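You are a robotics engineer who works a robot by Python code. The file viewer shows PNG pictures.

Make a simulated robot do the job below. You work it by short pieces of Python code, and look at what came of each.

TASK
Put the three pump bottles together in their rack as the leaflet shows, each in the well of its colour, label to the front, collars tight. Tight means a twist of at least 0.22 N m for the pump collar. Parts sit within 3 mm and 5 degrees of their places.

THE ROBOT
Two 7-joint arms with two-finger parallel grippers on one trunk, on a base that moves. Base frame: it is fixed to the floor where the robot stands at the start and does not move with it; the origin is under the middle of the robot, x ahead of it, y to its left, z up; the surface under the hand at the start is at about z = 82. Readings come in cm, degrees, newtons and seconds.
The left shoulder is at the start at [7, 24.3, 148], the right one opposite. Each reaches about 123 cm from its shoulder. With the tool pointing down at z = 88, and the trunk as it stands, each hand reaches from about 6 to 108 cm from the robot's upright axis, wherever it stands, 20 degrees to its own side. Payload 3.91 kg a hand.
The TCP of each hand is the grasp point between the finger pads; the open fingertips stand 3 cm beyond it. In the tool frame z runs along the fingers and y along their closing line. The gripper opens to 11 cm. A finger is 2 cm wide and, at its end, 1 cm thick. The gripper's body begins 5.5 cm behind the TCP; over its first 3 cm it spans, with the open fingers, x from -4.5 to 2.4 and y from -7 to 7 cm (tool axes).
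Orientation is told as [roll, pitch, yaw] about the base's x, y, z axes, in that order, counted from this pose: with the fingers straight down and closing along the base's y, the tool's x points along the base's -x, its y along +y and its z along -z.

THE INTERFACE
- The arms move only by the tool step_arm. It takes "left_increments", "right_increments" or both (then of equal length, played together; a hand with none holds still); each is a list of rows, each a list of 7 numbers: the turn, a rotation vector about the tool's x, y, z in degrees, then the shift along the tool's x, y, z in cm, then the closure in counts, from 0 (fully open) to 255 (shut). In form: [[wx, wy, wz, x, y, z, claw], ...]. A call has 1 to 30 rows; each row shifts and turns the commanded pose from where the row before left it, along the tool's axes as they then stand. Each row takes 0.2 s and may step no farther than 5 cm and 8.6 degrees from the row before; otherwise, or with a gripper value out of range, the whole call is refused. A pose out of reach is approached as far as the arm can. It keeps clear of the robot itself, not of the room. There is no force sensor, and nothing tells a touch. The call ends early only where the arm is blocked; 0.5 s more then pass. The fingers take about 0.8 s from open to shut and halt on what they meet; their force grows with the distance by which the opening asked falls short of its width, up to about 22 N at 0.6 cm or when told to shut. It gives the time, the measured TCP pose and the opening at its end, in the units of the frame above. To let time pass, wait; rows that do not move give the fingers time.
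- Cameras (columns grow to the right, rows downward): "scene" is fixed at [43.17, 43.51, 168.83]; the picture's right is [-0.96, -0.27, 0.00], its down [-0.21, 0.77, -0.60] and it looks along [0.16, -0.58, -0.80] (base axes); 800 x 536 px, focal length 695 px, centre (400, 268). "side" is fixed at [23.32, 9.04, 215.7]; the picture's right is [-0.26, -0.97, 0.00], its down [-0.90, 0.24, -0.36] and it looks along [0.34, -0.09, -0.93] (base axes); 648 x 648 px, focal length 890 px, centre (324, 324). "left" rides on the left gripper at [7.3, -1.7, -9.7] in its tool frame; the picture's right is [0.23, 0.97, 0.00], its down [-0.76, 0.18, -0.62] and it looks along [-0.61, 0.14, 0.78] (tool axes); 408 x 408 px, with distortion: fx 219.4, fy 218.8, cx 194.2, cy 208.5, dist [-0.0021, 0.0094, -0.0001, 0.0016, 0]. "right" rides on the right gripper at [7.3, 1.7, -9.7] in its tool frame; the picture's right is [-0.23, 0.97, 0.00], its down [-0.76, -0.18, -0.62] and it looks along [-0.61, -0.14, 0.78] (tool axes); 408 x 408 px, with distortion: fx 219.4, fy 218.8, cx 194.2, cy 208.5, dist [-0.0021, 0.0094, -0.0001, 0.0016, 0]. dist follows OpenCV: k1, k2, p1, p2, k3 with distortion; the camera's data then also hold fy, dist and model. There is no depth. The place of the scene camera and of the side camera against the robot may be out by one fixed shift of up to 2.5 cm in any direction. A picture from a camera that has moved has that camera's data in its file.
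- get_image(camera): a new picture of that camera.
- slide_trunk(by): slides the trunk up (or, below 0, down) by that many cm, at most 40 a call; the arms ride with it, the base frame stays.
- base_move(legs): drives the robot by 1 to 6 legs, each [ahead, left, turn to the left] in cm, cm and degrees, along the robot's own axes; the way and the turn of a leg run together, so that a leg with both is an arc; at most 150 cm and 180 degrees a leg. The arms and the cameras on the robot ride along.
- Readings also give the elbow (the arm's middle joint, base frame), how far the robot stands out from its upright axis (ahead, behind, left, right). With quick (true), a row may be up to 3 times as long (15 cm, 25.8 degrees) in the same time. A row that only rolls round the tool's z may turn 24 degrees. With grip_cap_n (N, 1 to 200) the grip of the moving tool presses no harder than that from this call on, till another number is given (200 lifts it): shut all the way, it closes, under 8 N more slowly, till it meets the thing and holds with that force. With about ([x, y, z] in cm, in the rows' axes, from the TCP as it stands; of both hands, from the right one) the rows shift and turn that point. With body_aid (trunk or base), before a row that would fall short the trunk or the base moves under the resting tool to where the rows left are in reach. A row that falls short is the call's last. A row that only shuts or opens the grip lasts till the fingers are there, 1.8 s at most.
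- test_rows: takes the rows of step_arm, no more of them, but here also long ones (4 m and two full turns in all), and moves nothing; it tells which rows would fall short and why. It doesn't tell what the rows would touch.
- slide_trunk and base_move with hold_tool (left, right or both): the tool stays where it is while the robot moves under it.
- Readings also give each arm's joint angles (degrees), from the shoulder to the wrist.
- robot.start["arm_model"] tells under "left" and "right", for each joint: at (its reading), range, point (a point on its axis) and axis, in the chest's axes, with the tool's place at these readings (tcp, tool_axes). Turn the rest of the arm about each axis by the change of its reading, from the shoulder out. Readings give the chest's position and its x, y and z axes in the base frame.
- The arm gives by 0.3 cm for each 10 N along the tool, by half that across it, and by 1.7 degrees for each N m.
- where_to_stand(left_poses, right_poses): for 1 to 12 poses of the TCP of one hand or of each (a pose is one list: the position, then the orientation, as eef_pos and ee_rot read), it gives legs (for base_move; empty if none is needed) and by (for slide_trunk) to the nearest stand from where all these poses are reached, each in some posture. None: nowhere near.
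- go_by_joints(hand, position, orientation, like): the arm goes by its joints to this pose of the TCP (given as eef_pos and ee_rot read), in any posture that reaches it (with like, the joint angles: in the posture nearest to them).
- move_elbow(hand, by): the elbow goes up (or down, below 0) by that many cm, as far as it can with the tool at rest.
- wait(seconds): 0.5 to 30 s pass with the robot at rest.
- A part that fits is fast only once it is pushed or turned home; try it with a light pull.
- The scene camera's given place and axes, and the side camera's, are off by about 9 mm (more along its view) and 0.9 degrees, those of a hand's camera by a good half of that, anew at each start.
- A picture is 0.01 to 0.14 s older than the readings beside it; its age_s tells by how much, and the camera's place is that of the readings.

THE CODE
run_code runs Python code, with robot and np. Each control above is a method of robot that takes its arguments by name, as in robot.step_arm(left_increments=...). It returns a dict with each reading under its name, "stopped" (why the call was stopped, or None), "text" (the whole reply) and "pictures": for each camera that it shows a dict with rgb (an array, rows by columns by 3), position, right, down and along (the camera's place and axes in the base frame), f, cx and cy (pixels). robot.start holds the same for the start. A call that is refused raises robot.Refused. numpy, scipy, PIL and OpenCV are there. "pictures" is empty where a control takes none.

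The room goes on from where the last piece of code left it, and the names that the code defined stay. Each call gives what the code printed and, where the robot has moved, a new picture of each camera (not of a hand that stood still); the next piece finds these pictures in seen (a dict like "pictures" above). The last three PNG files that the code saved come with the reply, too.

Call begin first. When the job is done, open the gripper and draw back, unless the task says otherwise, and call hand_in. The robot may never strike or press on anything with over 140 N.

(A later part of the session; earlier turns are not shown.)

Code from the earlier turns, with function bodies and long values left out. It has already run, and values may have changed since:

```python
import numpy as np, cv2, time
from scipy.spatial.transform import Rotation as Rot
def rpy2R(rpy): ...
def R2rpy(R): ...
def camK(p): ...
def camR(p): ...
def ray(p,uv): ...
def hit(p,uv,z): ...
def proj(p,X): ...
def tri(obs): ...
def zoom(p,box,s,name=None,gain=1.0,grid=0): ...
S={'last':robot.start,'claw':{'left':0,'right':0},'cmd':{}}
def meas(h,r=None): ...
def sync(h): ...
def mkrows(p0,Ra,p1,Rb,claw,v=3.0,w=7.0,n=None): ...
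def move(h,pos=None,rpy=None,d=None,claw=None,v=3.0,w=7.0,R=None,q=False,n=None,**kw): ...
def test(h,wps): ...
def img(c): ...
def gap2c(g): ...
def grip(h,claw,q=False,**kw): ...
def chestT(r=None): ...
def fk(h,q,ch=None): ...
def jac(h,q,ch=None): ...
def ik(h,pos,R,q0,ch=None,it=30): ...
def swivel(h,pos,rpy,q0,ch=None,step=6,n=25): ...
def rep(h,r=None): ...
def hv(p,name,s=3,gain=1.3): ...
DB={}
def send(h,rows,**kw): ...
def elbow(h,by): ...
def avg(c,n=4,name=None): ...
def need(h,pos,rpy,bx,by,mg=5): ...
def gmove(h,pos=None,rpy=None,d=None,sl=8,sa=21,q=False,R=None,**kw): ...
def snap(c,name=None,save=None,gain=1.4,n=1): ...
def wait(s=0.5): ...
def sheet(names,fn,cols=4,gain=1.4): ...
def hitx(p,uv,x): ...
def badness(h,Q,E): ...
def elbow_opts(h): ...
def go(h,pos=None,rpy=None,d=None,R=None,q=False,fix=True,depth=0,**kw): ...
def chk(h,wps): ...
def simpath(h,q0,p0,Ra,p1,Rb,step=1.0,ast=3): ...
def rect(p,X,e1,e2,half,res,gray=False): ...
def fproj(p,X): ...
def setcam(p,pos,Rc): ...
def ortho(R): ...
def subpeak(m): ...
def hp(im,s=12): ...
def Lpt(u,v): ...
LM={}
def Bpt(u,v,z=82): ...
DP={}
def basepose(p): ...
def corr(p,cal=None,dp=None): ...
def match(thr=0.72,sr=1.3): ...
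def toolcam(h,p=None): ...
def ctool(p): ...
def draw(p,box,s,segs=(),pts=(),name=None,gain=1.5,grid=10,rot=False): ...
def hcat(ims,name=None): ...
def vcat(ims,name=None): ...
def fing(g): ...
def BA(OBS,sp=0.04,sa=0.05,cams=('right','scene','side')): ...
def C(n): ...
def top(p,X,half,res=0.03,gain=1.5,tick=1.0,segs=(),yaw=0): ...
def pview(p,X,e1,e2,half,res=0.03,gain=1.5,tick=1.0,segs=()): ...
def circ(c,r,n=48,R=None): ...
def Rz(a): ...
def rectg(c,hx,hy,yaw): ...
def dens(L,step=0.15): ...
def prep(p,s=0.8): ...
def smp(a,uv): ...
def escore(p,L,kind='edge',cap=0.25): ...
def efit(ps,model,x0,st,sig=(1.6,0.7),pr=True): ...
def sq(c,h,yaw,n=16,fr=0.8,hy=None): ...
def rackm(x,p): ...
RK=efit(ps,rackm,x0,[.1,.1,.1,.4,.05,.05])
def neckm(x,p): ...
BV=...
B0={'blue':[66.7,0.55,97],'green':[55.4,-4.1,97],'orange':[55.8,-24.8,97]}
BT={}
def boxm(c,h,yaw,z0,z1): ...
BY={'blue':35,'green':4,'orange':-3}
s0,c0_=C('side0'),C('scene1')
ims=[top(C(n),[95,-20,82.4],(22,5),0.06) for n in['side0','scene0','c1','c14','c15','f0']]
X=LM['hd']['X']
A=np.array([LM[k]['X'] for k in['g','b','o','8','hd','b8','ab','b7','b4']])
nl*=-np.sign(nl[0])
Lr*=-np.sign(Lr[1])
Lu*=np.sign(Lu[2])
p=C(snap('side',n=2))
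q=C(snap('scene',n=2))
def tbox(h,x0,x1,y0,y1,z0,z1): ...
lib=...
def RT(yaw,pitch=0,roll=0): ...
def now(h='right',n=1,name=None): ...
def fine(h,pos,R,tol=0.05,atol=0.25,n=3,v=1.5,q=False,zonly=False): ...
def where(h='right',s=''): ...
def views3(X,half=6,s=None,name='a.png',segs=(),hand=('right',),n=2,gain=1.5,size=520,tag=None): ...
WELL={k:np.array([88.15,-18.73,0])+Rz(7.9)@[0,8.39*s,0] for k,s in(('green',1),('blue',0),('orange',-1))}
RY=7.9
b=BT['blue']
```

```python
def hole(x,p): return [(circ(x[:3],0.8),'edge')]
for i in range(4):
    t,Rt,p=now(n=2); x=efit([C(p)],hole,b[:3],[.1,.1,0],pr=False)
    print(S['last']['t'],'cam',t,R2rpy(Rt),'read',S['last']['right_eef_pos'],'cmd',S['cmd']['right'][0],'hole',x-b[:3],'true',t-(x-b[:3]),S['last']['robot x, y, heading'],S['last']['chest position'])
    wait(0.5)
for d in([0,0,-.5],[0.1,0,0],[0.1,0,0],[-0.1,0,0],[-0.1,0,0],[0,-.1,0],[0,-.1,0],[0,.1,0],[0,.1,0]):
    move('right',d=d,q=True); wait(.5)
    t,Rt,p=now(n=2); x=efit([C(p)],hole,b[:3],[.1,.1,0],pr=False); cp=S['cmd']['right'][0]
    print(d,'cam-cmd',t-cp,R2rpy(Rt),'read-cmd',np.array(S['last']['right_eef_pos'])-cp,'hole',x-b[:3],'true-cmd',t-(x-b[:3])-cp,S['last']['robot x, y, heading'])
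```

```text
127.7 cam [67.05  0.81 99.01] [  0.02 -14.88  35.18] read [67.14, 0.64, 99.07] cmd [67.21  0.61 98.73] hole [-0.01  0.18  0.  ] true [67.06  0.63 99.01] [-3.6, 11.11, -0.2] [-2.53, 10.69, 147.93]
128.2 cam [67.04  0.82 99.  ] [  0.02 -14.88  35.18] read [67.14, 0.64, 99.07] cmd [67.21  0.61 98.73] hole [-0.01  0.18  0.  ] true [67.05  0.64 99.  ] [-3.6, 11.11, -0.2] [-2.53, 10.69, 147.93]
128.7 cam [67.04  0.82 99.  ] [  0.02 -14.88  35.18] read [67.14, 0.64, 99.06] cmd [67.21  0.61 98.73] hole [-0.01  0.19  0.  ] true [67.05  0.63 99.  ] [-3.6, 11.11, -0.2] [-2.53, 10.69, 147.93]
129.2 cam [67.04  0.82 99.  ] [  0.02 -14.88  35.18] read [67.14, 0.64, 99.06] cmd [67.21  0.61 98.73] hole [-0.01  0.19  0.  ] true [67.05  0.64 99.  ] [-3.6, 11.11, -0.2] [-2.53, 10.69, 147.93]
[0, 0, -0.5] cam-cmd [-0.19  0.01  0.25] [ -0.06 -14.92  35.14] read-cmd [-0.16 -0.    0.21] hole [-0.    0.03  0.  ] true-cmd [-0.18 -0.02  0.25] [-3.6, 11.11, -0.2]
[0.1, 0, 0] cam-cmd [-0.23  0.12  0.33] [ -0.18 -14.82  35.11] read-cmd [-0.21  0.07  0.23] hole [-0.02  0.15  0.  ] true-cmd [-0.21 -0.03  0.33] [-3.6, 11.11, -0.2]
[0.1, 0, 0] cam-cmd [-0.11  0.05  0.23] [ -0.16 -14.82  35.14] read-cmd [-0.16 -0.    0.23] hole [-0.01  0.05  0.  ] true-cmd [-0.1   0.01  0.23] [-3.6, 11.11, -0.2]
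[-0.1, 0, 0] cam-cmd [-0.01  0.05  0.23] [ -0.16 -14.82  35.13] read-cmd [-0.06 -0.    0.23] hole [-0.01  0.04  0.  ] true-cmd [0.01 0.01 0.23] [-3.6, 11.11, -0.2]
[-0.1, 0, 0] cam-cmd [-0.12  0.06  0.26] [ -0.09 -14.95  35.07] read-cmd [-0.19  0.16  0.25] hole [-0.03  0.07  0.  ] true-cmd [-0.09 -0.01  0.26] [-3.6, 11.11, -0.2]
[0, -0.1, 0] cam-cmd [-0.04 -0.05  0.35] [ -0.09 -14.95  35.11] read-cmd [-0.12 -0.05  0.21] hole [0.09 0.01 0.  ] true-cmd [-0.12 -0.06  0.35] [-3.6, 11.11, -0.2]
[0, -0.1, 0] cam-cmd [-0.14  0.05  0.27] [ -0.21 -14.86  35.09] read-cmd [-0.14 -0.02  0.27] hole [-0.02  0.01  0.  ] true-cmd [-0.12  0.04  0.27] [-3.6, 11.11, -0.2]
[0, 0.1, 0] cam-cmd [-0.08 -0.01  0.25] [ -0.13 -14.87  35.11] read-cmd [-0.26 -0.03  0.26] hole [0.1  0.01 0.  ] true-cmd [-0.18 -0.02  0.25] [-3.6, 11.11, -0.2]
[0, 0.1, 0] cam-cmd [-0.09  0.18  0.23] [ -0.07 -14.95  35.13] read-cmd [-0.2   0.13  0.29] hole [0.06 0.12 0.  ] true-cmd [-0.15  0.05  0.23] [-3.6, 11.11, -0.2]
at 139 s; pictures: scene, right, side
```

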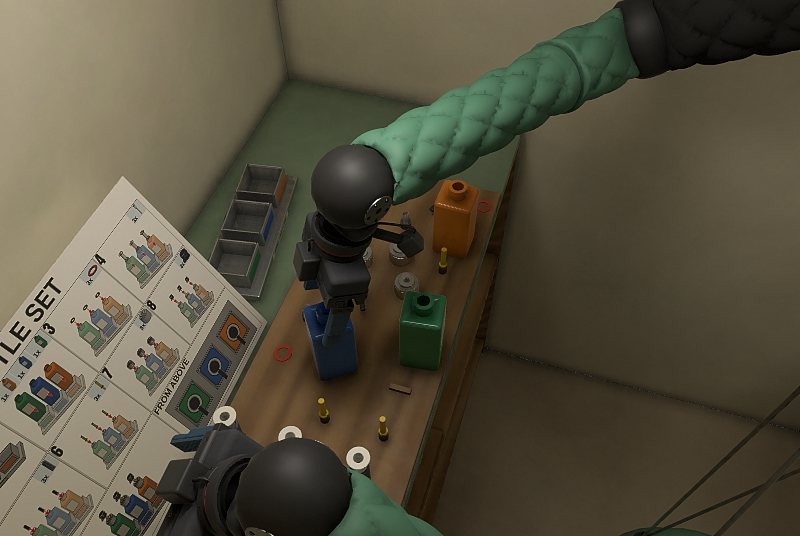

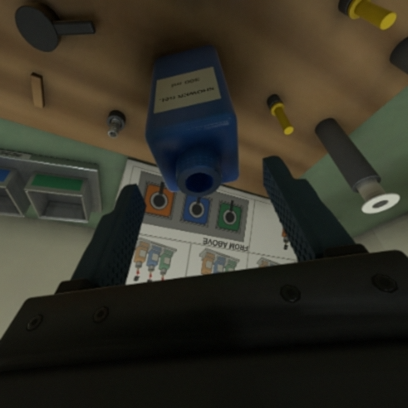

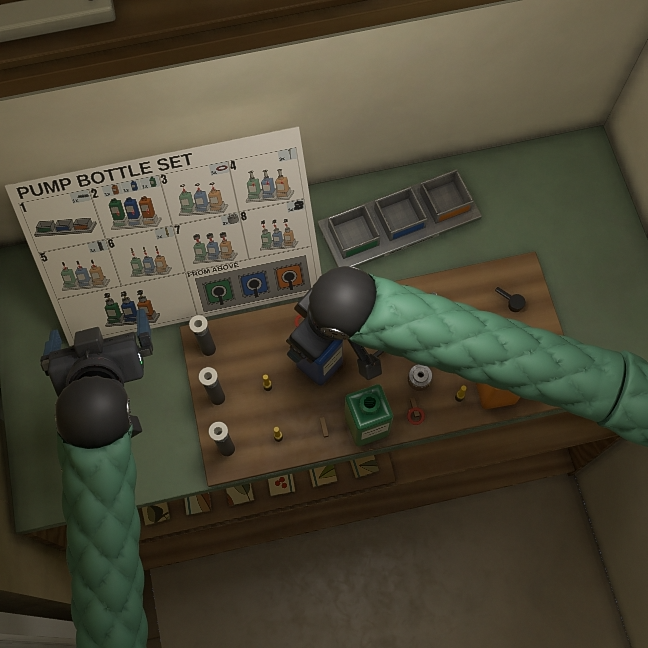

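```python
lib=r'''
KF={h:dict(off=np.zeros(3),var=1.0,roff=np.zeros(3),rvar=1.0,cp=None,t=None) for h in('left','right')}
def est(h='right',p=None,reset=False):
    "filtered tool pose: commanded pose plus a slowly changing offset"
    k=KF[h]; p=p or snap(h); cp,cR=S['cmd'][h]
    t,Rt=ctool(p); m,mR=meas(h); z=(t+m)/2-cp
    zr=0.75*Rot.from_matrix(Rt@cR.T).as_rotvec(degrees=True)+0.25*Rot.from_matrix(mR@cR.T).as_rotvec(degrees=True)
    if k['cp'] is None or reset: k['var']=k['rvar']=1.0
    else:
        L=np.linalg.norm(cp-k['cp'][0])+0.2*np.degrees(Rot.from_matrix(cR@k['cp'][1].T).magnitude())
        if L<1e-9 and np.linalg.norm(t-k['t'])<0.015: return cp+k['off'],Rot.from_rotvec(k['roff'],degrees=True).as_matrix()@cR
        k['var']+=(0.02+0.01*L)**2; k['rvar']+=(0.06+0.03*L)**2
    g=k['var']/(k['var']+0.048**2); k['off']=k['off']+g*(z-k['off']); k['var']*=1-g
    g=k['rvar']/(k['rvar']+0.06**2); k['roff']=k['roff']+g*(zr-k['roff']); k['rvar']*=1-g
    k['cp']=(cp.copy(),cR.copy()); k['t']=t
    return cp+k['off'],Rot.from_rotvec(k['roff'],degrees=True).as_matrix()@cR
def to(h,pos,R=None,v=1.5,big=False,**kw):
    "move so that the true pose (not the commanded one) lands at pos, R"
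    k=KF[h]; Rc=S['cmd'][h][1] if R is None else Rot.from_rotvec(-k['roff'],degrees=True).as_matrix()@R
    cur=S['cmd'][h][0]+k['off']; pos=np.array([cur[i] if pos[i] is None else pos[i] for i in range(3)],float)
    return (go if big else move)(h,pos-k['off'],R=Rc,v=v,q=True,**kw)
def fine(h,pos,R,n=2,v=1.5,q=False):
    pos=np.array(pos,float); est(h)
    for i in range(n):
        to(h,pos,R,v=v); t,Rt=est(h); er=Rot.from_matrix(Rt@R.T).as_rotvec(degrees=True)
        if np.abs(t-pos).max()<0.04 and np.linalg.norm(er)<0.2: break
    if not q: print('fine tool',t,R2rpy(Rt),'err',t-pos,er,'off',KF[h]['off'],'j',np.round(S['last'][h+'_joint angles']).astype(int).tolist(),'elb',np.round(S['last'][h+'_elbow']))
    return t,Rt
def look(h='right',name=None,n=3):
    "picture whose camera is placed by the filtered tool pose"
    p=snap(h,None,n=n); t,Rt=est(h,p); tc=toolcam(h,p)
    q=setcam(p,t+Rt@tc['position'],Rt@camR(tc).T); q['tool']=(t,Rt); q['done']=True
    if name: DB[name]=q
    return q
def C(n):
    p=DB[n] if isinstance(n,str) else n
    return p if p.get('done') else corr(p,dp=DP.get(n) if isinstance(n,str) else None)
def dev(h='right'):
    "raw offset now, less the filtered one: shows how far the arm gives under a load"
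    p=snap(h); t,Rt=ctool(p); m,mR=meas(h); cp,cR=S['cmd'][h]
    return (t+m)/2-cp-KF[h]['off'], Rot.from_matrix(Rt@cR.T).as_rotvec(degrees=True)-KF[h]['roff']
def views3(X,half=6,name='a.png',segs=(),hand=('right',),n=2,gain=1.5,size=520,tag=None,fixed=('scene','side'),filt=True):
    ims=[];ps={}
    for c in(*hand,*fixed):
        p=look(c,tag and tag+c,n=n) if (c in hand and filt) else C(snap(c,tag and tag+c,n=n)); ps[c]=p; u=fproj(p,np.array(X,float)); r=half*p['f']/((np.array(X)-p['position'])@p['along'])
        r=int(max(r,8)); u=np.round(u); ims.append(draw(p,(u[0]-r,u[1]-r,u[0]+r,u[1]+r),size/2/r,segs,gain=gain,grid=0,rot=c in('left','right')))
    hcat(ims,name); return ps
'''
open('lib12.py','w').write(lib); exec(lib)
def grab_bottle(k,yaw,pitch,z=93.5,back=0.3):
    b=BT[k]; G=np.array([b[0],b[1],z])-Rz(yaw)@[back,0,0]
    fine('right',G,RT(yaw,pitch)); grip('right',255); wait(.5); print(dev(),S['last']['right_finger_gap'])
    t,Rt=est(reset=True); p=look(); x=efit([p],hole,b[:3],[.1,.1,0]); print('neck',x-b[:3]); return Rt.T@(x-t),Rt
NB,Rg=grab_bottle('blue',35,-15); print(NB)
move('right',d=[0,0,1.5],v=1); move('right',d=[0,0,5.5],v=2)
t,Rt=est(); p=look(); x=efit([p],hole,t+Rt@NB,[.1,.1,0]); print(x-(t+Rt@NB))
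ps=views3(t-[0,0,4],9,segs=boxm(x,2.7,35,x[2]-13.3,x[2]-2.1))
```

```text
fine tool [66.69  0.47 93.49] [  0.12 -14.88  35.03] err [-0.03 -0.03 -0.01] [0.03 0.16 0.06] off [-0.16  0.04  0.27] j [37, 36, -62, 105, 43, -78, 22] elb [ 32. -43. 113.]
t=141.7 right pos [66.62  0.47 93.43] rot [  0.2 -15.   35. ] gap 5.54 | err [-0.23  0.04  0.21] [0.3 0.  0.2] | j [37, 36, -61, 105, 43, -78, 22] elb [32, -43, 113]
(array([-0.02, -0.01, -0.01]), array([ 0.25, -0.26,  0.01])) 5.54
[66.86  0.61 96.31] score 0.852
neck [-0.11 -0.06  0.  ]
[-0.97  0.03 -2.67]
t=143.1 right pos [66.58  0.37 94.84] rot [  0.2 -15.1  35. ] gap 5.54 | err [-0.27 -0.06  0.12] [ 0.4 -0.1  0.2] | j [37, 36, -61, 106, 44, -79, 23] elb [32, -43, 113]
t=144.0 right pos [ 66.67   0.38 100.41] rot [  0.2 -15.1  35. ] gap 5.54 | err [-0.18 -0.05  0.19] [ 0.4 -0.1  0.2] | j [40, 37, -59, 110, 46, -84, 24] elb [34, -44, 114]
[ 66.86   0.57 103.34] score 0.919
[ 0. -0.  0.]
at 144 s; pictures: scene, right, side, a.png
```

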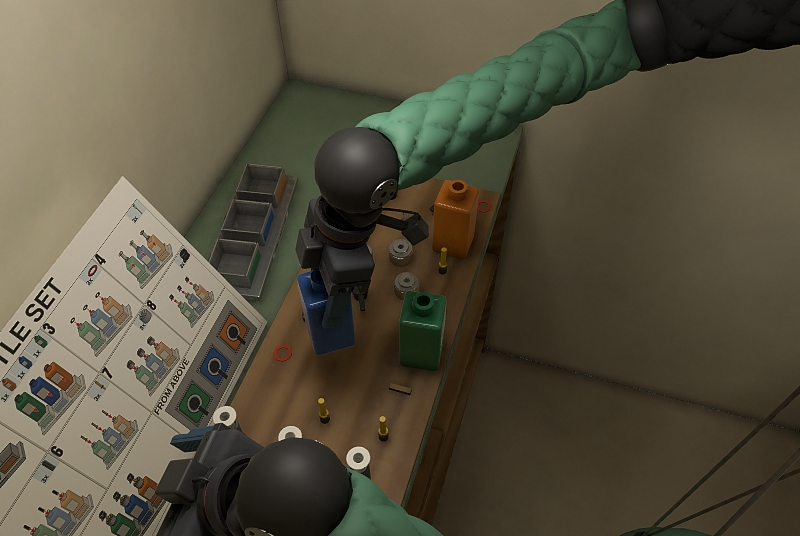

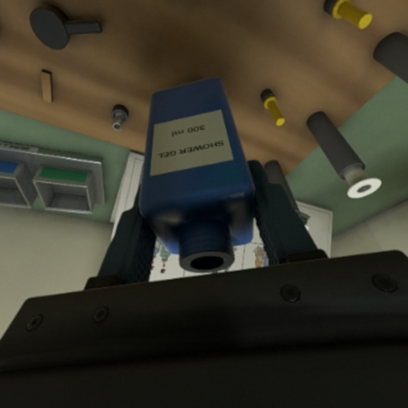

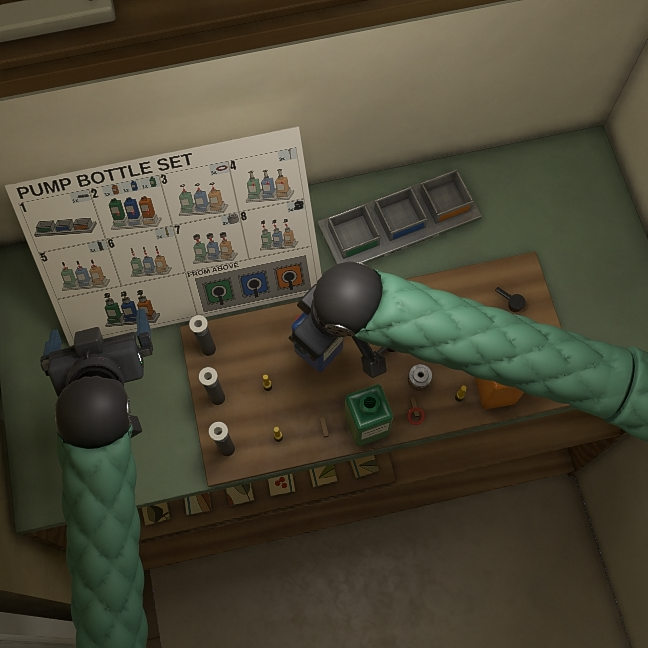

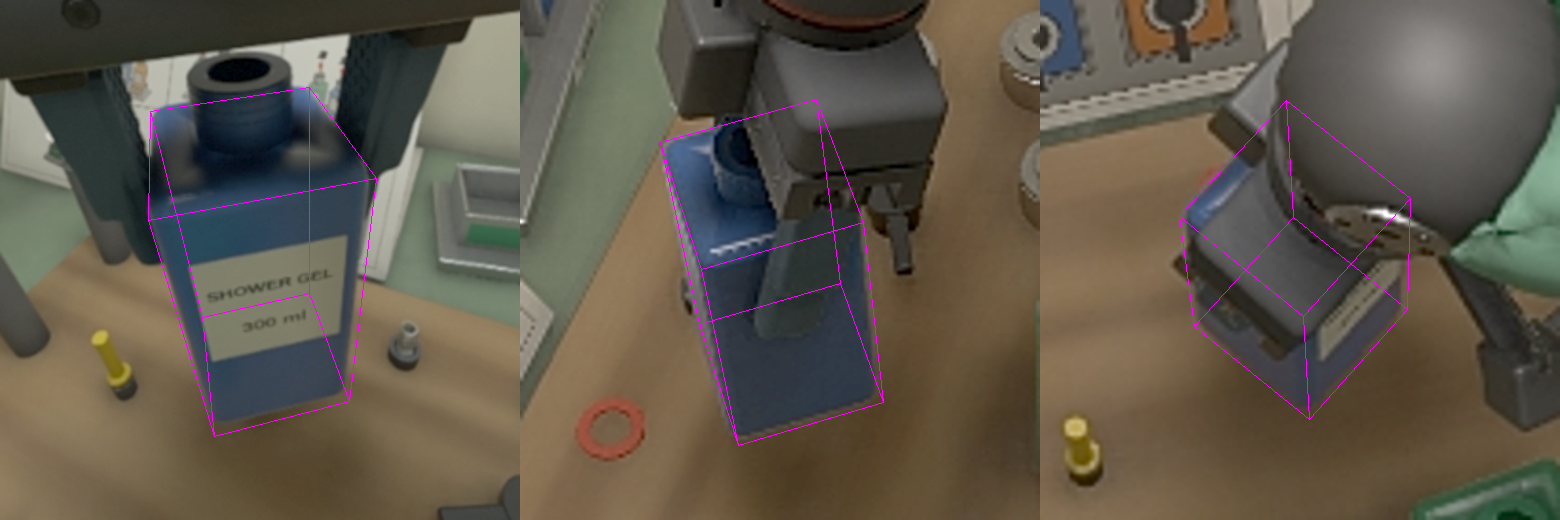

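```python
def over_well(k,NB,R,zb):
    w=WELL[k]; return np.array([w[0],w[1],zb+13.28])-R@NB
Rp=Rz(RY-35)@Rg
print(R2rpy(Rp))
go('right',[72,-15,100.5],R=Rp,v=2.5)
G=over_well('blue',NB,Rp,88.0)
go('right',[G[0],G[1],100.5],v=2.5)
fine('right',G,Rp)
p=look(); t,Rt=p['tool']; x=t+Rt@NB
def rackm2(sk):
    return lambda x,p:[(L,'ridge') for k in sk for L in sq(x[:3]+Rz(x[3])@[0,k*x[4],0],x[5],x[3])]
y=efit([p],rackm2((-1,1)),RK,[.1,.1,0,.3,0,0])
ps=views3([*WELL['blue'][:2],88],7,segs=[rectg([x[0],x[1],x[2]-13.28],2.8,2.8,RY),(rectg([*WELL['blue'][:2],86.5],3.15,3.15,RY),(0,255,255))])
```

```text
[  0.19 -15.18   7.91]
t=146.9 right pos [ 72.01 -14.95 100.6 ] rot [  0.2 -15.1   8. ] gap 5.54 | err [0.01 0.05 0.1 ] [-0.   0.1  0.1] | j [26, 35, -33, 106, 37, -92, 28] elb [26, -43, 109]
t=148.9 right pos [ 87.91 -18.7  100.71] rot [  0.4 -15.4   8. ] gap 5.54 | err [-0.01  0.08  0.21] [ 0.2 -0.2  0.1] | j [39, 29, -34, 82, 38, -87, 16] elb [36, -37, 112]
fine tool [ 87.83 -18.76  98.42] [  0.51 -15.27   7.64] err [-0.08  0.02 -0.03] [ 0.32 -0.04 -0.19] off [-0.12 -0.03  0.06] j [38, 29, -34, 80, 38, -85, 16] elb [ 36. -37. 112.]
[ 88.36 -18.86  86.52   8.18   8.38   3.15] score 7.553
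at 150 s; pictures: scene, right, side, a.png
```

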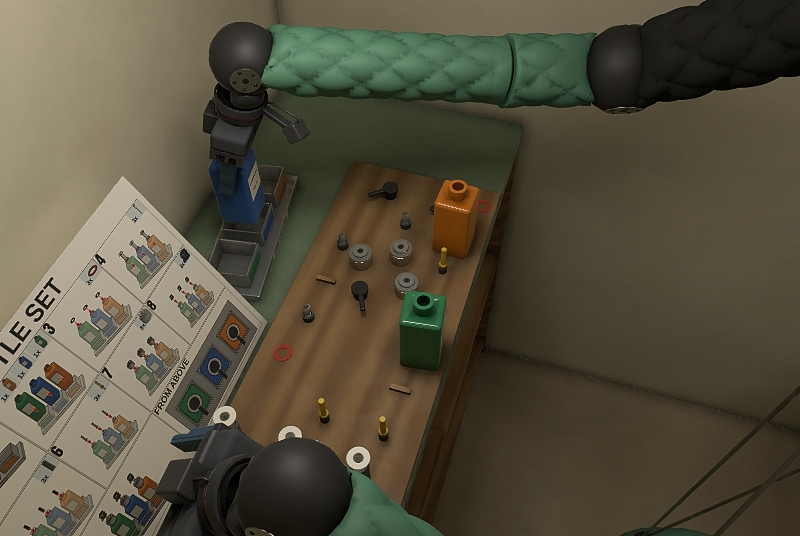

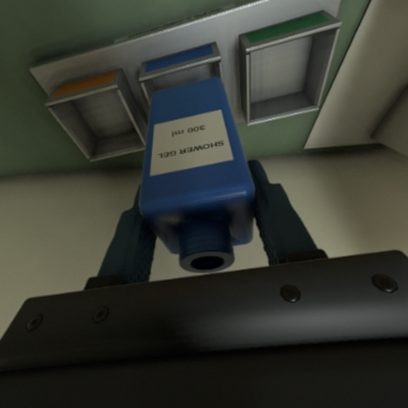

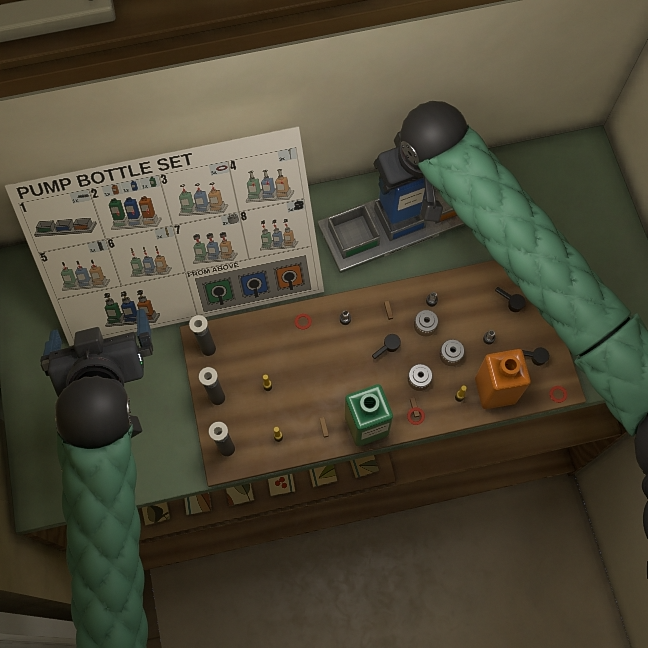

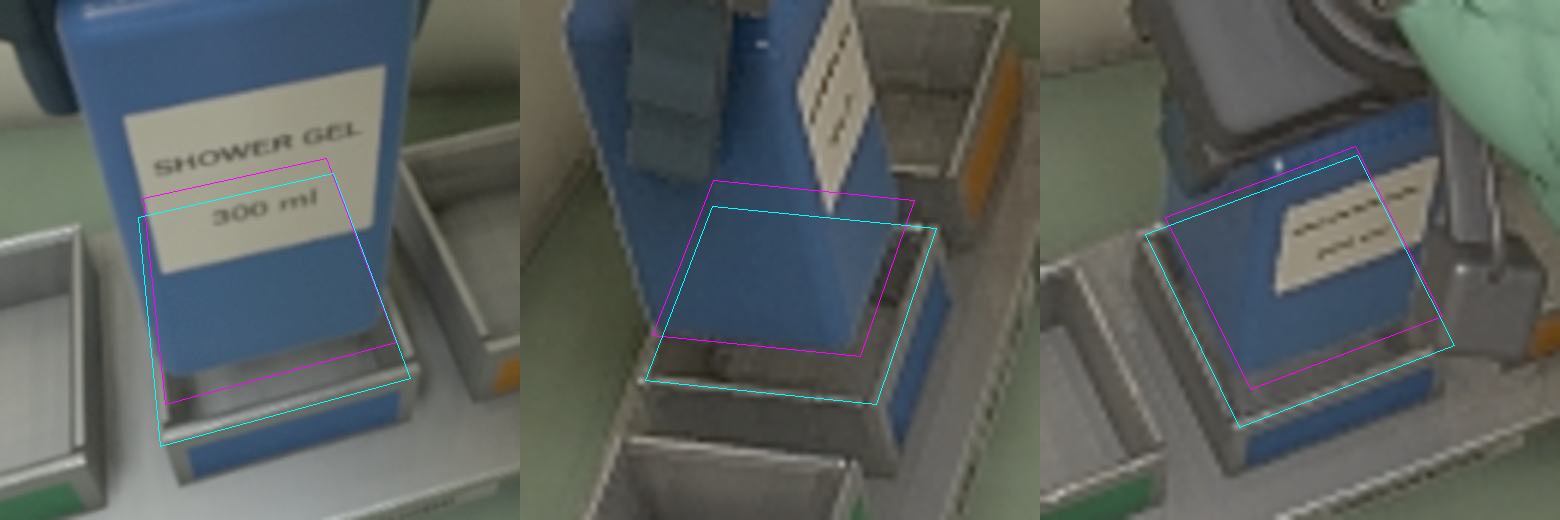

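```python
g=BT['green']; o=BT['orange']
def bl(c,yaw,hx=2.8,hy=2.8): return [rectg([c[0],c[1],c[2]-13.28],hx,hy,yaw),rectg([c[0],c[1],c[2]-2.4],hx,hy,yaw)]
def tile(p,X,half,segs,size=400,gain=1.6):
    u=np.round(fproj(p,np.array(X,float))); r=int(max(6,half*p['f']/((np.array(X)-p['position'])@p['along'])))
    return draw(p,(u[0]-r,u[1]-r,u[0]+r,u[1]+r),size/2/r,segs,gain=gain,grid=0,rot=p['cam'] in('left','right'))
sc2=C(snap('scene','scene2',n=4)); sd2=C(snap('side','side2',n=4))
vcat([hcat([tile(C(n),[g[0],g[1],88],8,bl(g,4)) for n in['s3','s6','scene2','side2']]),hcat([tile(C(n),[o[0],o[1],88],8,bl(o,-3)) for n in['s2','s3','scene2','side2']]),hcat([tile(C(n),[b[0],b[1],88],8,bl(b,35)) for n in['s4','s5','c6','c3']])],'a.png')
```

```text
at 150 s; pictures: a.png
```

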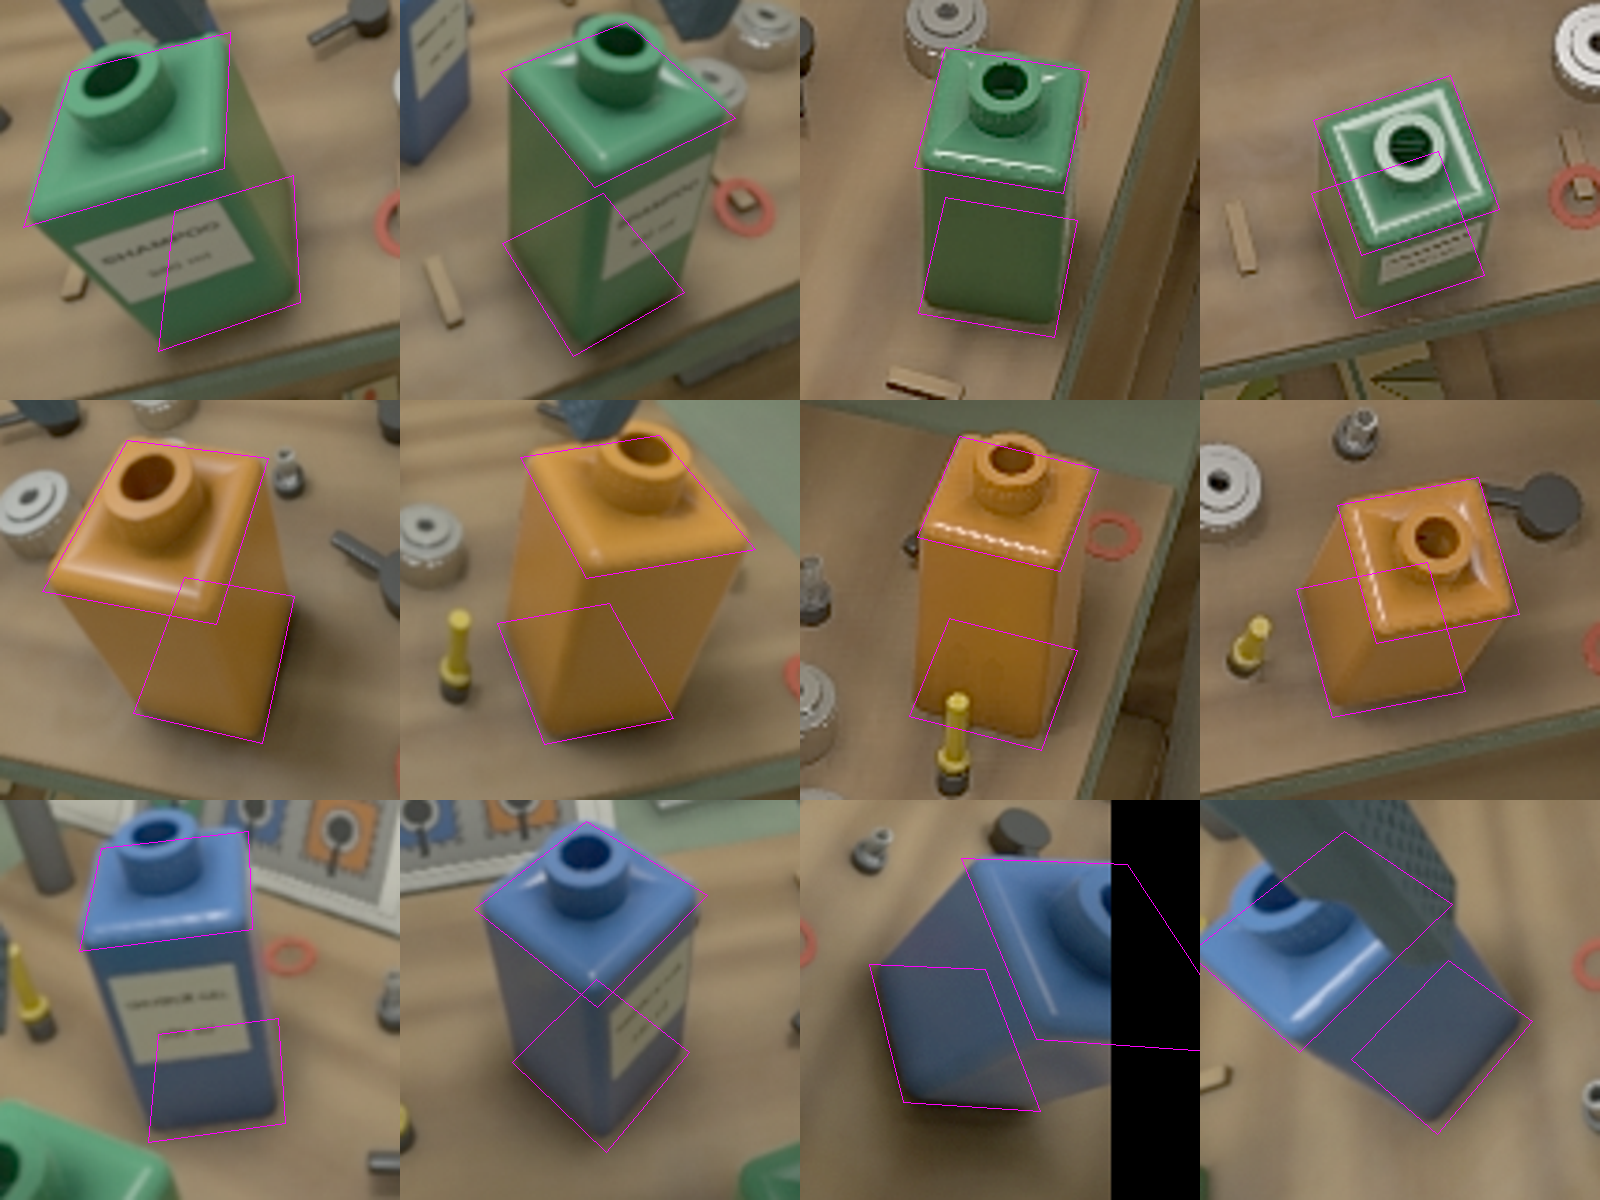

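```python
def labelc(c,R,lx,w,z1,z2):
    t=np.linspace(0.08,.92,14); o=0*t
    return [np.array(c)+np.c_[o+lx,a,b_]@R.T for a,b_ in((-w+2*w*t,o+z1),(-w+2*w*t,o+z2),(o-w,z1+(z2-z1)*t),(o+w,z1+(z2-z1)*t))]
def m1(x,p): return [(L,'edge') for L in labelc(b[:3],Rz(x[4]),*x[:4])]
vs=[C(n) for n in['s4','s5','s6','side0']]
hcat([pview(q,b[:3]+Rz(35)@[-2.8,0,-7],Rz(35)@[0,-1,0],[0,0,-1.],(4,7.5),0.04) for q in vs]+[pview(p,x+Rz(RY)@[-2.8,0,-7],Rz(RY)@[0,-1,0],[0,0,-1.],(4,7.5),0.04)]+[pview(ps[c],x+Rz(RY)@[-2.8,0,-7],Rz(RY)@[0,-1,0],[0,0,-1.],(4,7.5),0.04) for c in('side','scene')],'a.png')
```

```text
at 150 s; pictures: a.png
```

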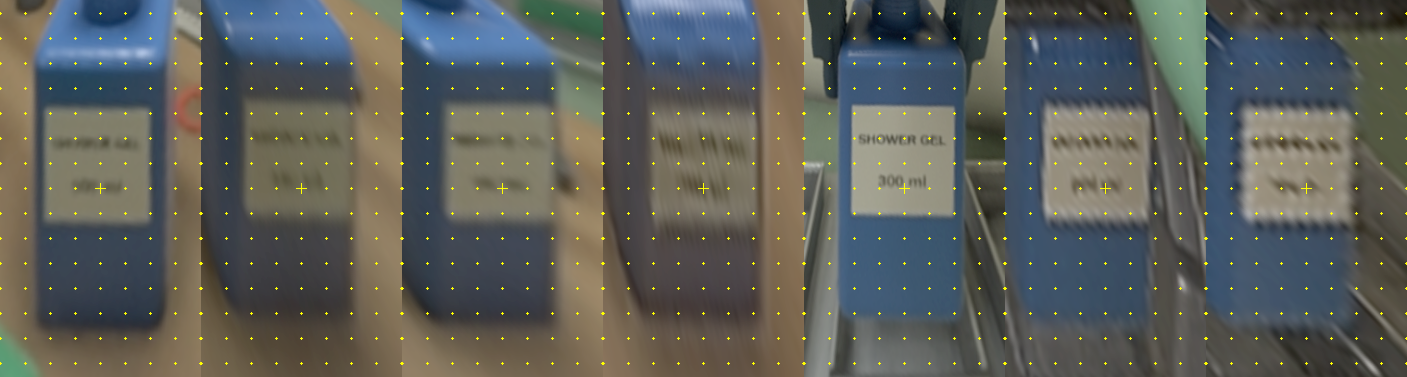

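```python
LB=efit(vs+[C('c9')][:0],m1,[-2.8,2.15,-3.7,-8.4,35],[.05,.05,.1,.1,.7])
def m1g(x,p): return [(L,'edge') for L in labelc(g[:3],Rz(x[4]),*x[:4])]
LG=efit([C(n) for n in['s3','s6','side0','side2']],m1g,[-2.8,2.15,-3.7,-8.4,4],[.05,.05,.1,.1,.7])
LL=(LB[:4]+LG[:4])/2
def mheld(yaw):
    def m(z,p):
        R=Rz(yaw+z[4])@Rot.from_euler('yx',[z[3],z[5]],degrees=True).as_matrix()
        return [(L,'edge') for L in labelc(z[:3],R,*LL)]+([(circ(z[:3],.8,R=R),'edge'),(circ(z[:3],1.38,R=R),'edge')] if p['cam']=='right' else [])
    return m
z=efit([p],mheld(RY),[*x,0,0,0],[.1,.1,.1,.7,.7,.5]); print(z[:3]-x)
z=efit([p],mheld(RY),[*x,0,0,0],[.1,.1,0,.7,0,.5]); print(z[:3]-x)
z=efit([p,ps['side'],ps['scene']],mheld(RY),[*x,0,0,0],[.1,.1,.1,.7,.7,.5]); print(z[:3]-x)
```

```text
[-2.79  2.11 -3.7  -8.32 33.24] score 2.235
[-2.77  2.06 -3.92 -8.59  5.52] score 2.319
[ 88.12 -18.73 101.26  -1.04  -0.82   0.12] score 4.397
[ 0.06 -0.    0.01]
[ 88.14 -18.72 101.25  -0.93   0.     0.38] score 4.377
[0.07 0.   0.  ]
[ 88.1  -18.73 101.26  -0.96  -1.13   0.33] score 3.221
[ 0.03 -0.    0.01]
at 150 s; pictures: none, as the robot has not moved
```

```python
def held_pose(yaw,NB,p=None,sg=1):
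    p=p or look(); t,Rt=p['tool']; x=t+Rt@NB
    z=efit([p],mheld(yaw),[*x,0,0,0],[.1,.1,0,.7,0,.5]); Rb=Rz(yaw)@Rot.from_euler('yx',[z[3],z[5]],degrees=True).as_matrix()
    return Rt.T@(z[:3]-t),Rt.T@Rb
NB2,RB2=held_pose(RY,NB,p)
def descend(h,z1,step=0.5,lim=0.2,v=0.5,lat=0.35,pr=True):
    "goes down to true height z1 unless the arm starts to give"
    while True:
        z=S['cmd'][h][0][2]+KF[h]['off'][2]
        if z<=z1+1e-3: return False
        move(h,d=[0,0,-min(step,z-z1)],v=v,q=True); d,dr=dev(h); z=S['cmd'][h][0][2]+KF[h]['off'][2]
        if pr: print(f'  z {z:.2f} true {z+d[2]:.2f} dev',d,np.round(dr,1),S['last'][h+'_finger_gap'])
        if d[2]>lim or np.linalg.norm(d[:2])>lat: return True
Rp=Rz(RY)@RB2.T; G=np.array([88.24,-18.78,87.2+13.28])-Rp@NB2
fine('right',G,Rp)
descend('right',G[2]-4.6,step=0.5)
ps=views3([*WELL['blue'][:2],88],9,filt=False)
```

```text
[ 88.14 -18.72 101.25  -0.93   0.     0.38] score 4.377
fine tool [ 87.9  -18.85  97.68] [  0.08 -14.28   7.71] err [ 0.01 -0.    0.02] [-0.04  0.05 -0.05] off [-0.16  0.04  0.05] j [38, 28, -34, 79, 38, -85, 16] elb [ 36. -37. 112.]
  z 97.18 true 97.10 dev [-0.01  0.03 -0.08] [-0.   0.  -0.1] 5.54
  z 96.68 true 96.69 dev [0.06 0.09 0.01] [-0.1  0.  -0. ] 5.54
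  z 96.18 true 96.18 dev [0.03 0.13 0.  ] [-0.1  0.1  0. ] 5.54
  z 95.68 true 95.73 dev [-0.03 -0.01  0.05] [-0.2  0.  -0.1] 5.54
  z 95.18 true 95.33 dev [0.1  0.07 0.15] [-0.2  0.  -0. ] 5.54
  z 94.68 true 94.70 dev [ 0.06 -0.    0.02] [-0.1 -0.1  0. ] 5.54
  z 94.18 true 94.34 dev [0.01 0.07 0.15] [-0.2 -0.1 -0.1] 5.54
  z 93.68 true 93.91 dev [-0.08  0.03  0.23] [ 0.1 -0.1  0. ] 5.54
at 156 s; pictures: scene, right, side, a.png
```

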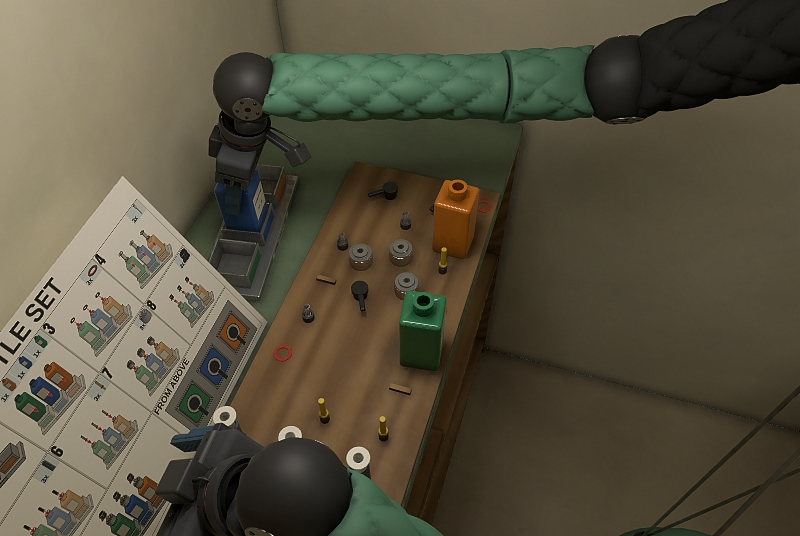

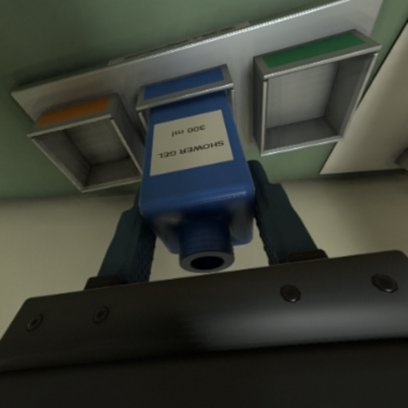

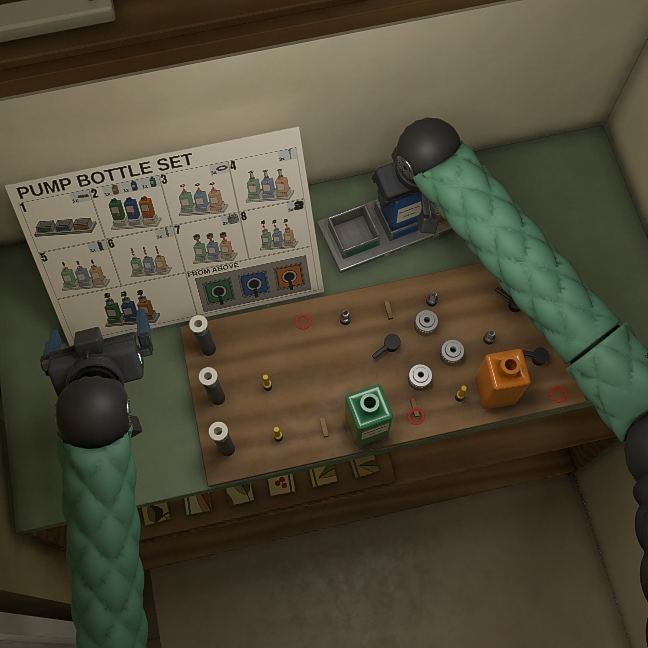

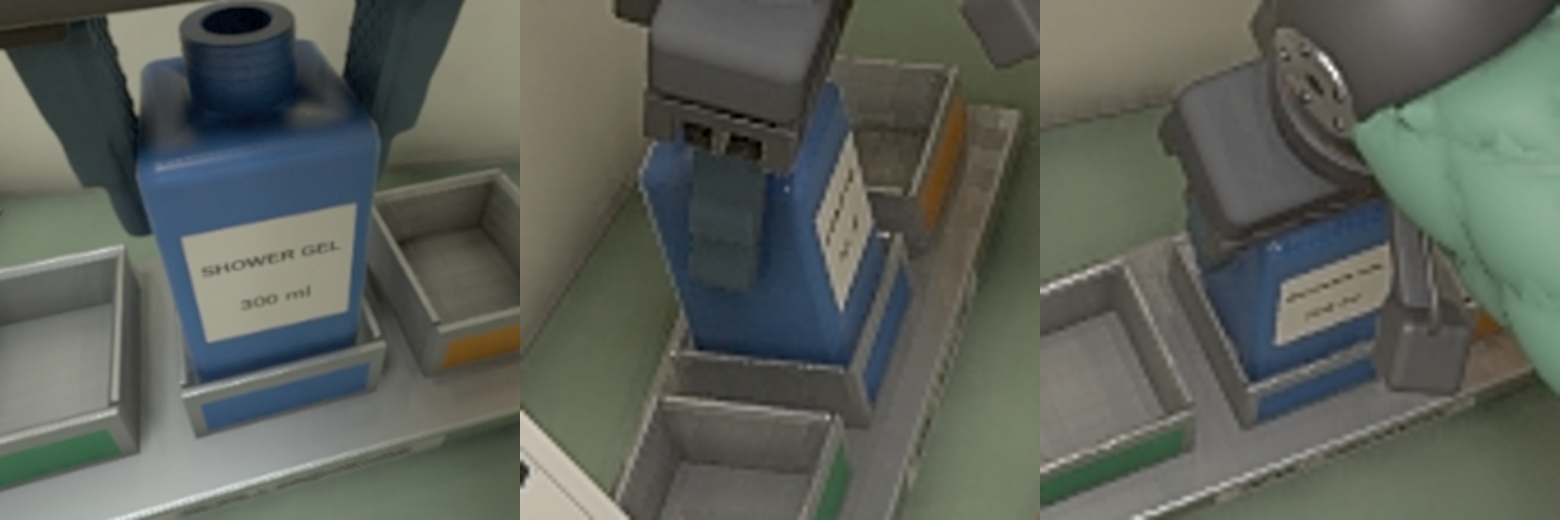

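```python
descend('right',93.38,step=0.3,lim=0.35)
descend('right',93.08,step=0.3,lim=0.35) if dev()[0][2]<0.35 else None
t,Rt,p=now(); print('neck',t+Rt@NB2)
```

```text
z 93.38 true 93.90 dev [-0.08  0.04  0.52] [ 0.  -0.2  0. ] 5.54
neck [ 88.16 -18.73  96.69]
at 156 s; pictures: scene, side
```

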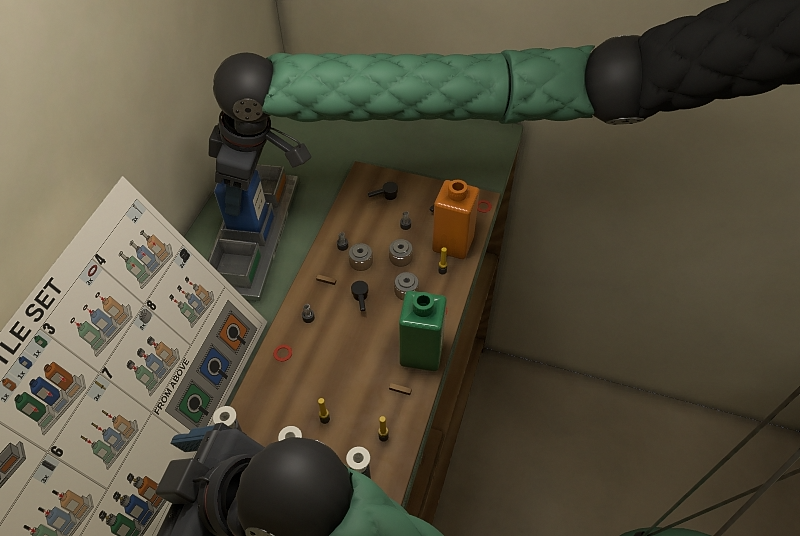

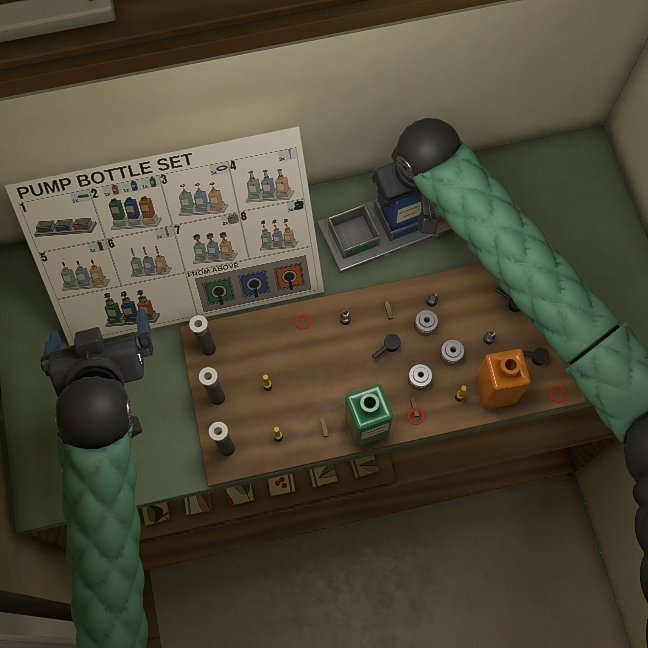

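```python
move('right',d=[0,0,0.42],q=True); grip('right',gap2c(7.4)); move('right',d=[0,0,8],v=2)
est(reset=True); p=look('right','blue_in'); print(efit([p],hole,[*WELL['blue'][:2],96.7],[.1,.1,0]))
go('right',[72,-12,103],[0,-15,5],claw=gap2c(8))
go('right',[g[0]-.3,g[1],101],[0,-15,5])
fine('right',[g[0]-.3,g[1],99.5],RT(5,-15))
p=look(); x=efit([p],hole,g[:3],[.1,.1,0]); print(x-g[:3])
ps=views3([g[0],g[1],95],7,segs=[circ(g[:3],.8)]+bl(g,5))
```

```text
t=157.4 right pos [ 87.81 -18.69  93.74] rot [  0.  -14.1   7.9] gap 7.43 | err [-0.25  0.2  -0.01] [0.2 0.2 0.2] | j [37, 27, -35, 76, 36, -82, 15] elb [35, -36, 111]
t=158.6 right pos [ 87.86 -18.9  101.92] rot [  0.  -14.1   7.9] gap 7.43 | err [-0.2  -0.01  0.17] [0.2 0.2 0.2] | j [40, 29, -34, 82, 39, -89, 17] elb [36, -38, 113]
[ 88.11 -18.87  96.7 ] score 0.835
[ 88.11 -18.87  96.7 ]
t=160.3 right pos [ 71.74 -12.01 103.19] rot [  0.4 -15.1   5.1] gap 7.94 | err [-0.26 -0.01  0.19] [ 0.4 -0.1  0.2] | j [27, 33, -33, 107, 35, -96, 32] elb [28, -41, 108]
t=162.1 right pos [ 55.01  -4.07 101.17] rot [  0.3 -15.1   5.2] gap 7.94 | err [-0.25 -0.25  0.17] [ 0.3 -0.1  0.3] | j [16, 33, -38, 125, 27, -101, 44] elb [19, -41, 104]
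fine tool [55.28 -3.84 99.46] [  0.1  -14.96   4.83] err [ 0.02 -0.01 -0.04] [ 0.09  0.05 -0.14] off [-0.19 -0.11  0.12] j [16, 33, -39, 124, 26, -100, 44] elb [ 18. -41. 104.]
[55.39 -3.88 96.27] score 0.918
[-0.17 -0.06  0.  ]
at 164 s; pictures: scene, right, side, a.png
```

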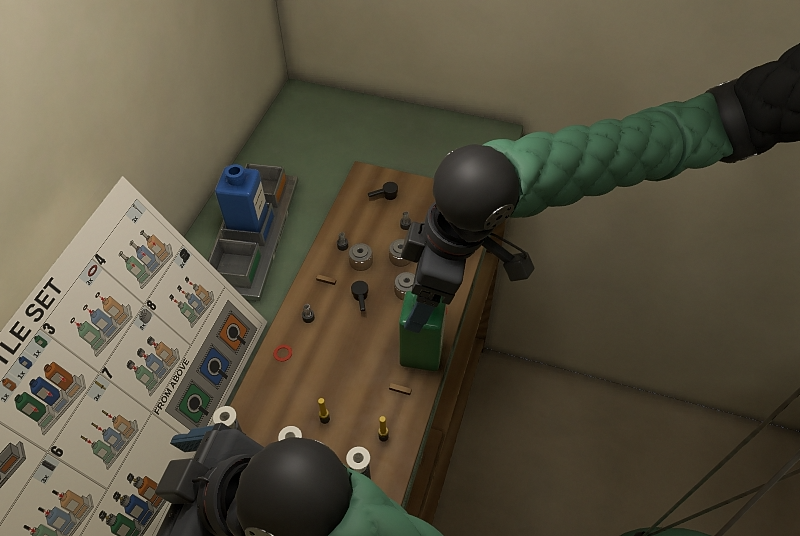

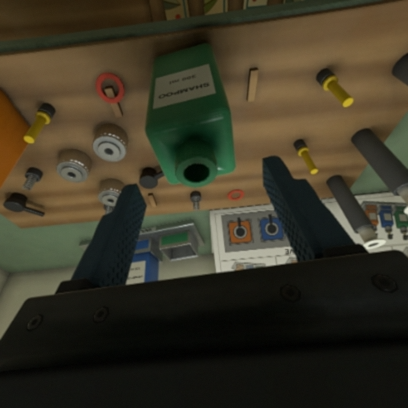

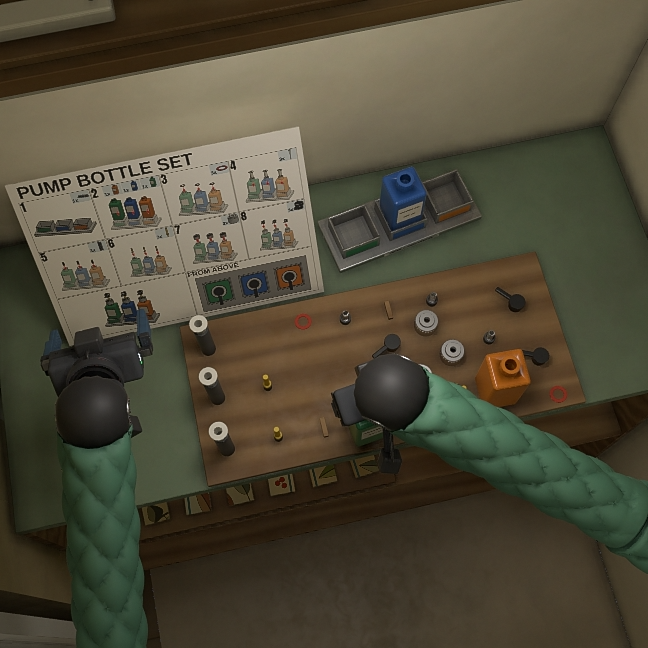

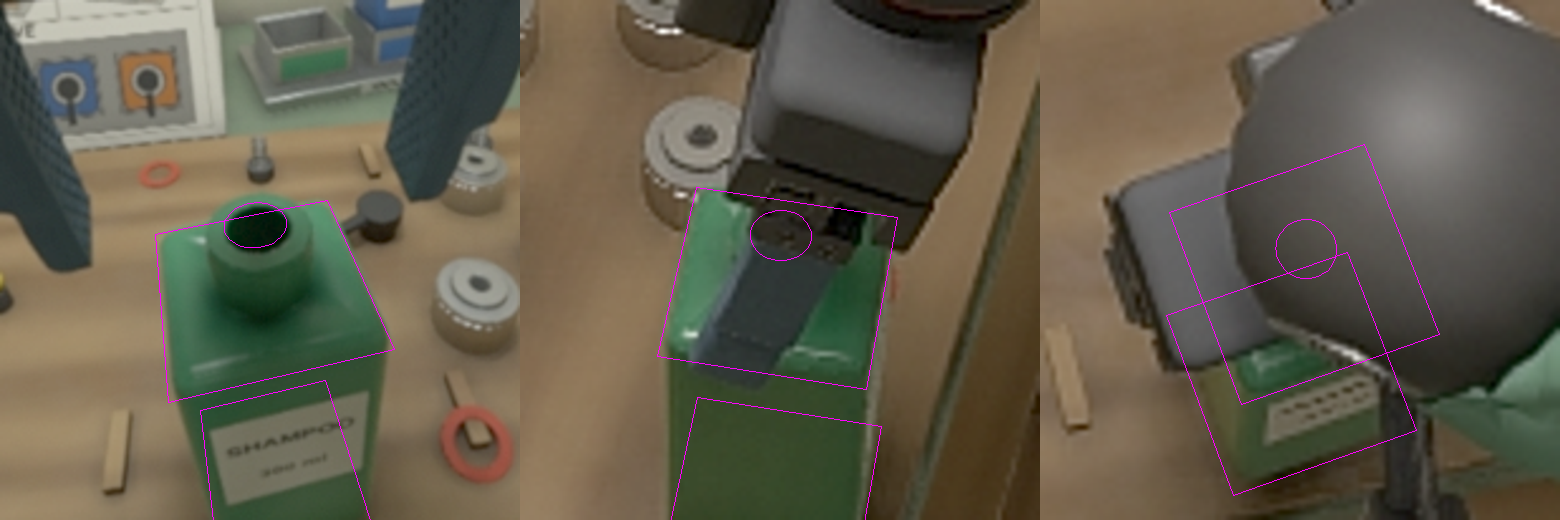

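```python
BT['green'][:2]=[55.47,-3.85]
NB,Rg=grab_bottle('green',5,-15); print(NB)
move('right',d=[0,0,1.5],v=1,q=True); go('right',d=[0,0,5.5],v=2)
est(); NB2,RB2=held_pose(5,NB); print(NB2,NB)
Rp=Rz(RY)@RB2.T; print(R2rpy(Rp))
G=np.array([*WELL['green'][:2],88.5+13.28])+[0.04,-0.03,0]-Rp@NB2
go('right',[G[0]-14*np.cos(np.radians(RY)),G[1]-14*np.sin(np.radians(RY)),100.3],R=Rp,v=2.5); est()
to('right',G+[0,0,1],Rp,v=2,big=True); fine('right',G-[0,0,1],Rp)
p=look(); t,Rt=p['tool']; x=t+Rt@NB2; print(x)
y=efit([p],rackm2((1,-1)),RK,[.1,.1,0,0,0,0])
ps=views3([*WELL['green'][:2],91],10,segs=[rectg([x[0],x[1],x[2]-13.28],2.8,2.8,RY),(rectg([*WELL['green'][:2],86.5],3.15,3.15,RY),(0,255,255))])
```

```text
fine tool [55.15 -3.79 93.56] [  0.19 -15.1    4.92] err [-0.02  0.09  0.06] [ 0.19 -0.09 -0.04] off [-0.25 -0.07  0.12] j [13, 33, -41, 119, 23, -93, 43] elb [ 16. -40. 103.]
t=166.7 right pos [55.09 -3.56 93.55] rot [  0.  -15.    4.8] gap 5.54 | err [-0.31  0.16  0.11] [ 0.1  0.2 -0. ] | j [13, 33, -41, 119, 23, -93, 43] elb [16, -40, 103]
(array([-0.06,  0.12,  0.04]), array([0.02, 0.03, 0.02])) 5.54
[55.36 -3.64 96.27] score 0.923
neck [-0.11  0.21  0.  ]
[-0.96  0.01 -2.51]
t=168.9 right pos [ 55.07  -3.89 100.72] rot [  0.  -15.    4.9] gap 5.54 | err [-0.33 -0.17  0.28] [0.1 0.2 0.1] | j [16, 33, -39, 125, 27, -101, 45] elb [19, -40, 104]
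[ 55.37  -3.76 103.33  -0.31   0.    -0.04] score 4.346
[-0.98  0.01 -2.51] [-0.96  0.01 -2.51]
[  0.23 -14.72   7.8 ]
t=171.0 right pos [ 72.7  -12.38 100.56] rot [  0.8 -14.8   7.6] gap 5.54 | err [-0.17  0.04  0.26] [ 0.6 -0.  -0.1] | j [27, 33, -34, 104, 36, -93, 29] elb [27, -41, 108]
fine tool [ 86.73 -10.44  98.1 ] [  0.44 -14.65   7.81] err [ 0.    0.05 -0.  ] [0.19 0.1  0.06] off [-0.15  0.17  0.19] j [38, 24, -37, 82, 35, -87, 22] elb [ 37. -34. 110.]
[ 87.04 -10.41 100.78]
[ 88.29 -18.76  86.52   7.86   8.38   3.15] score 2.001
at 174 s; pictures: scene, right, side, a.png
```

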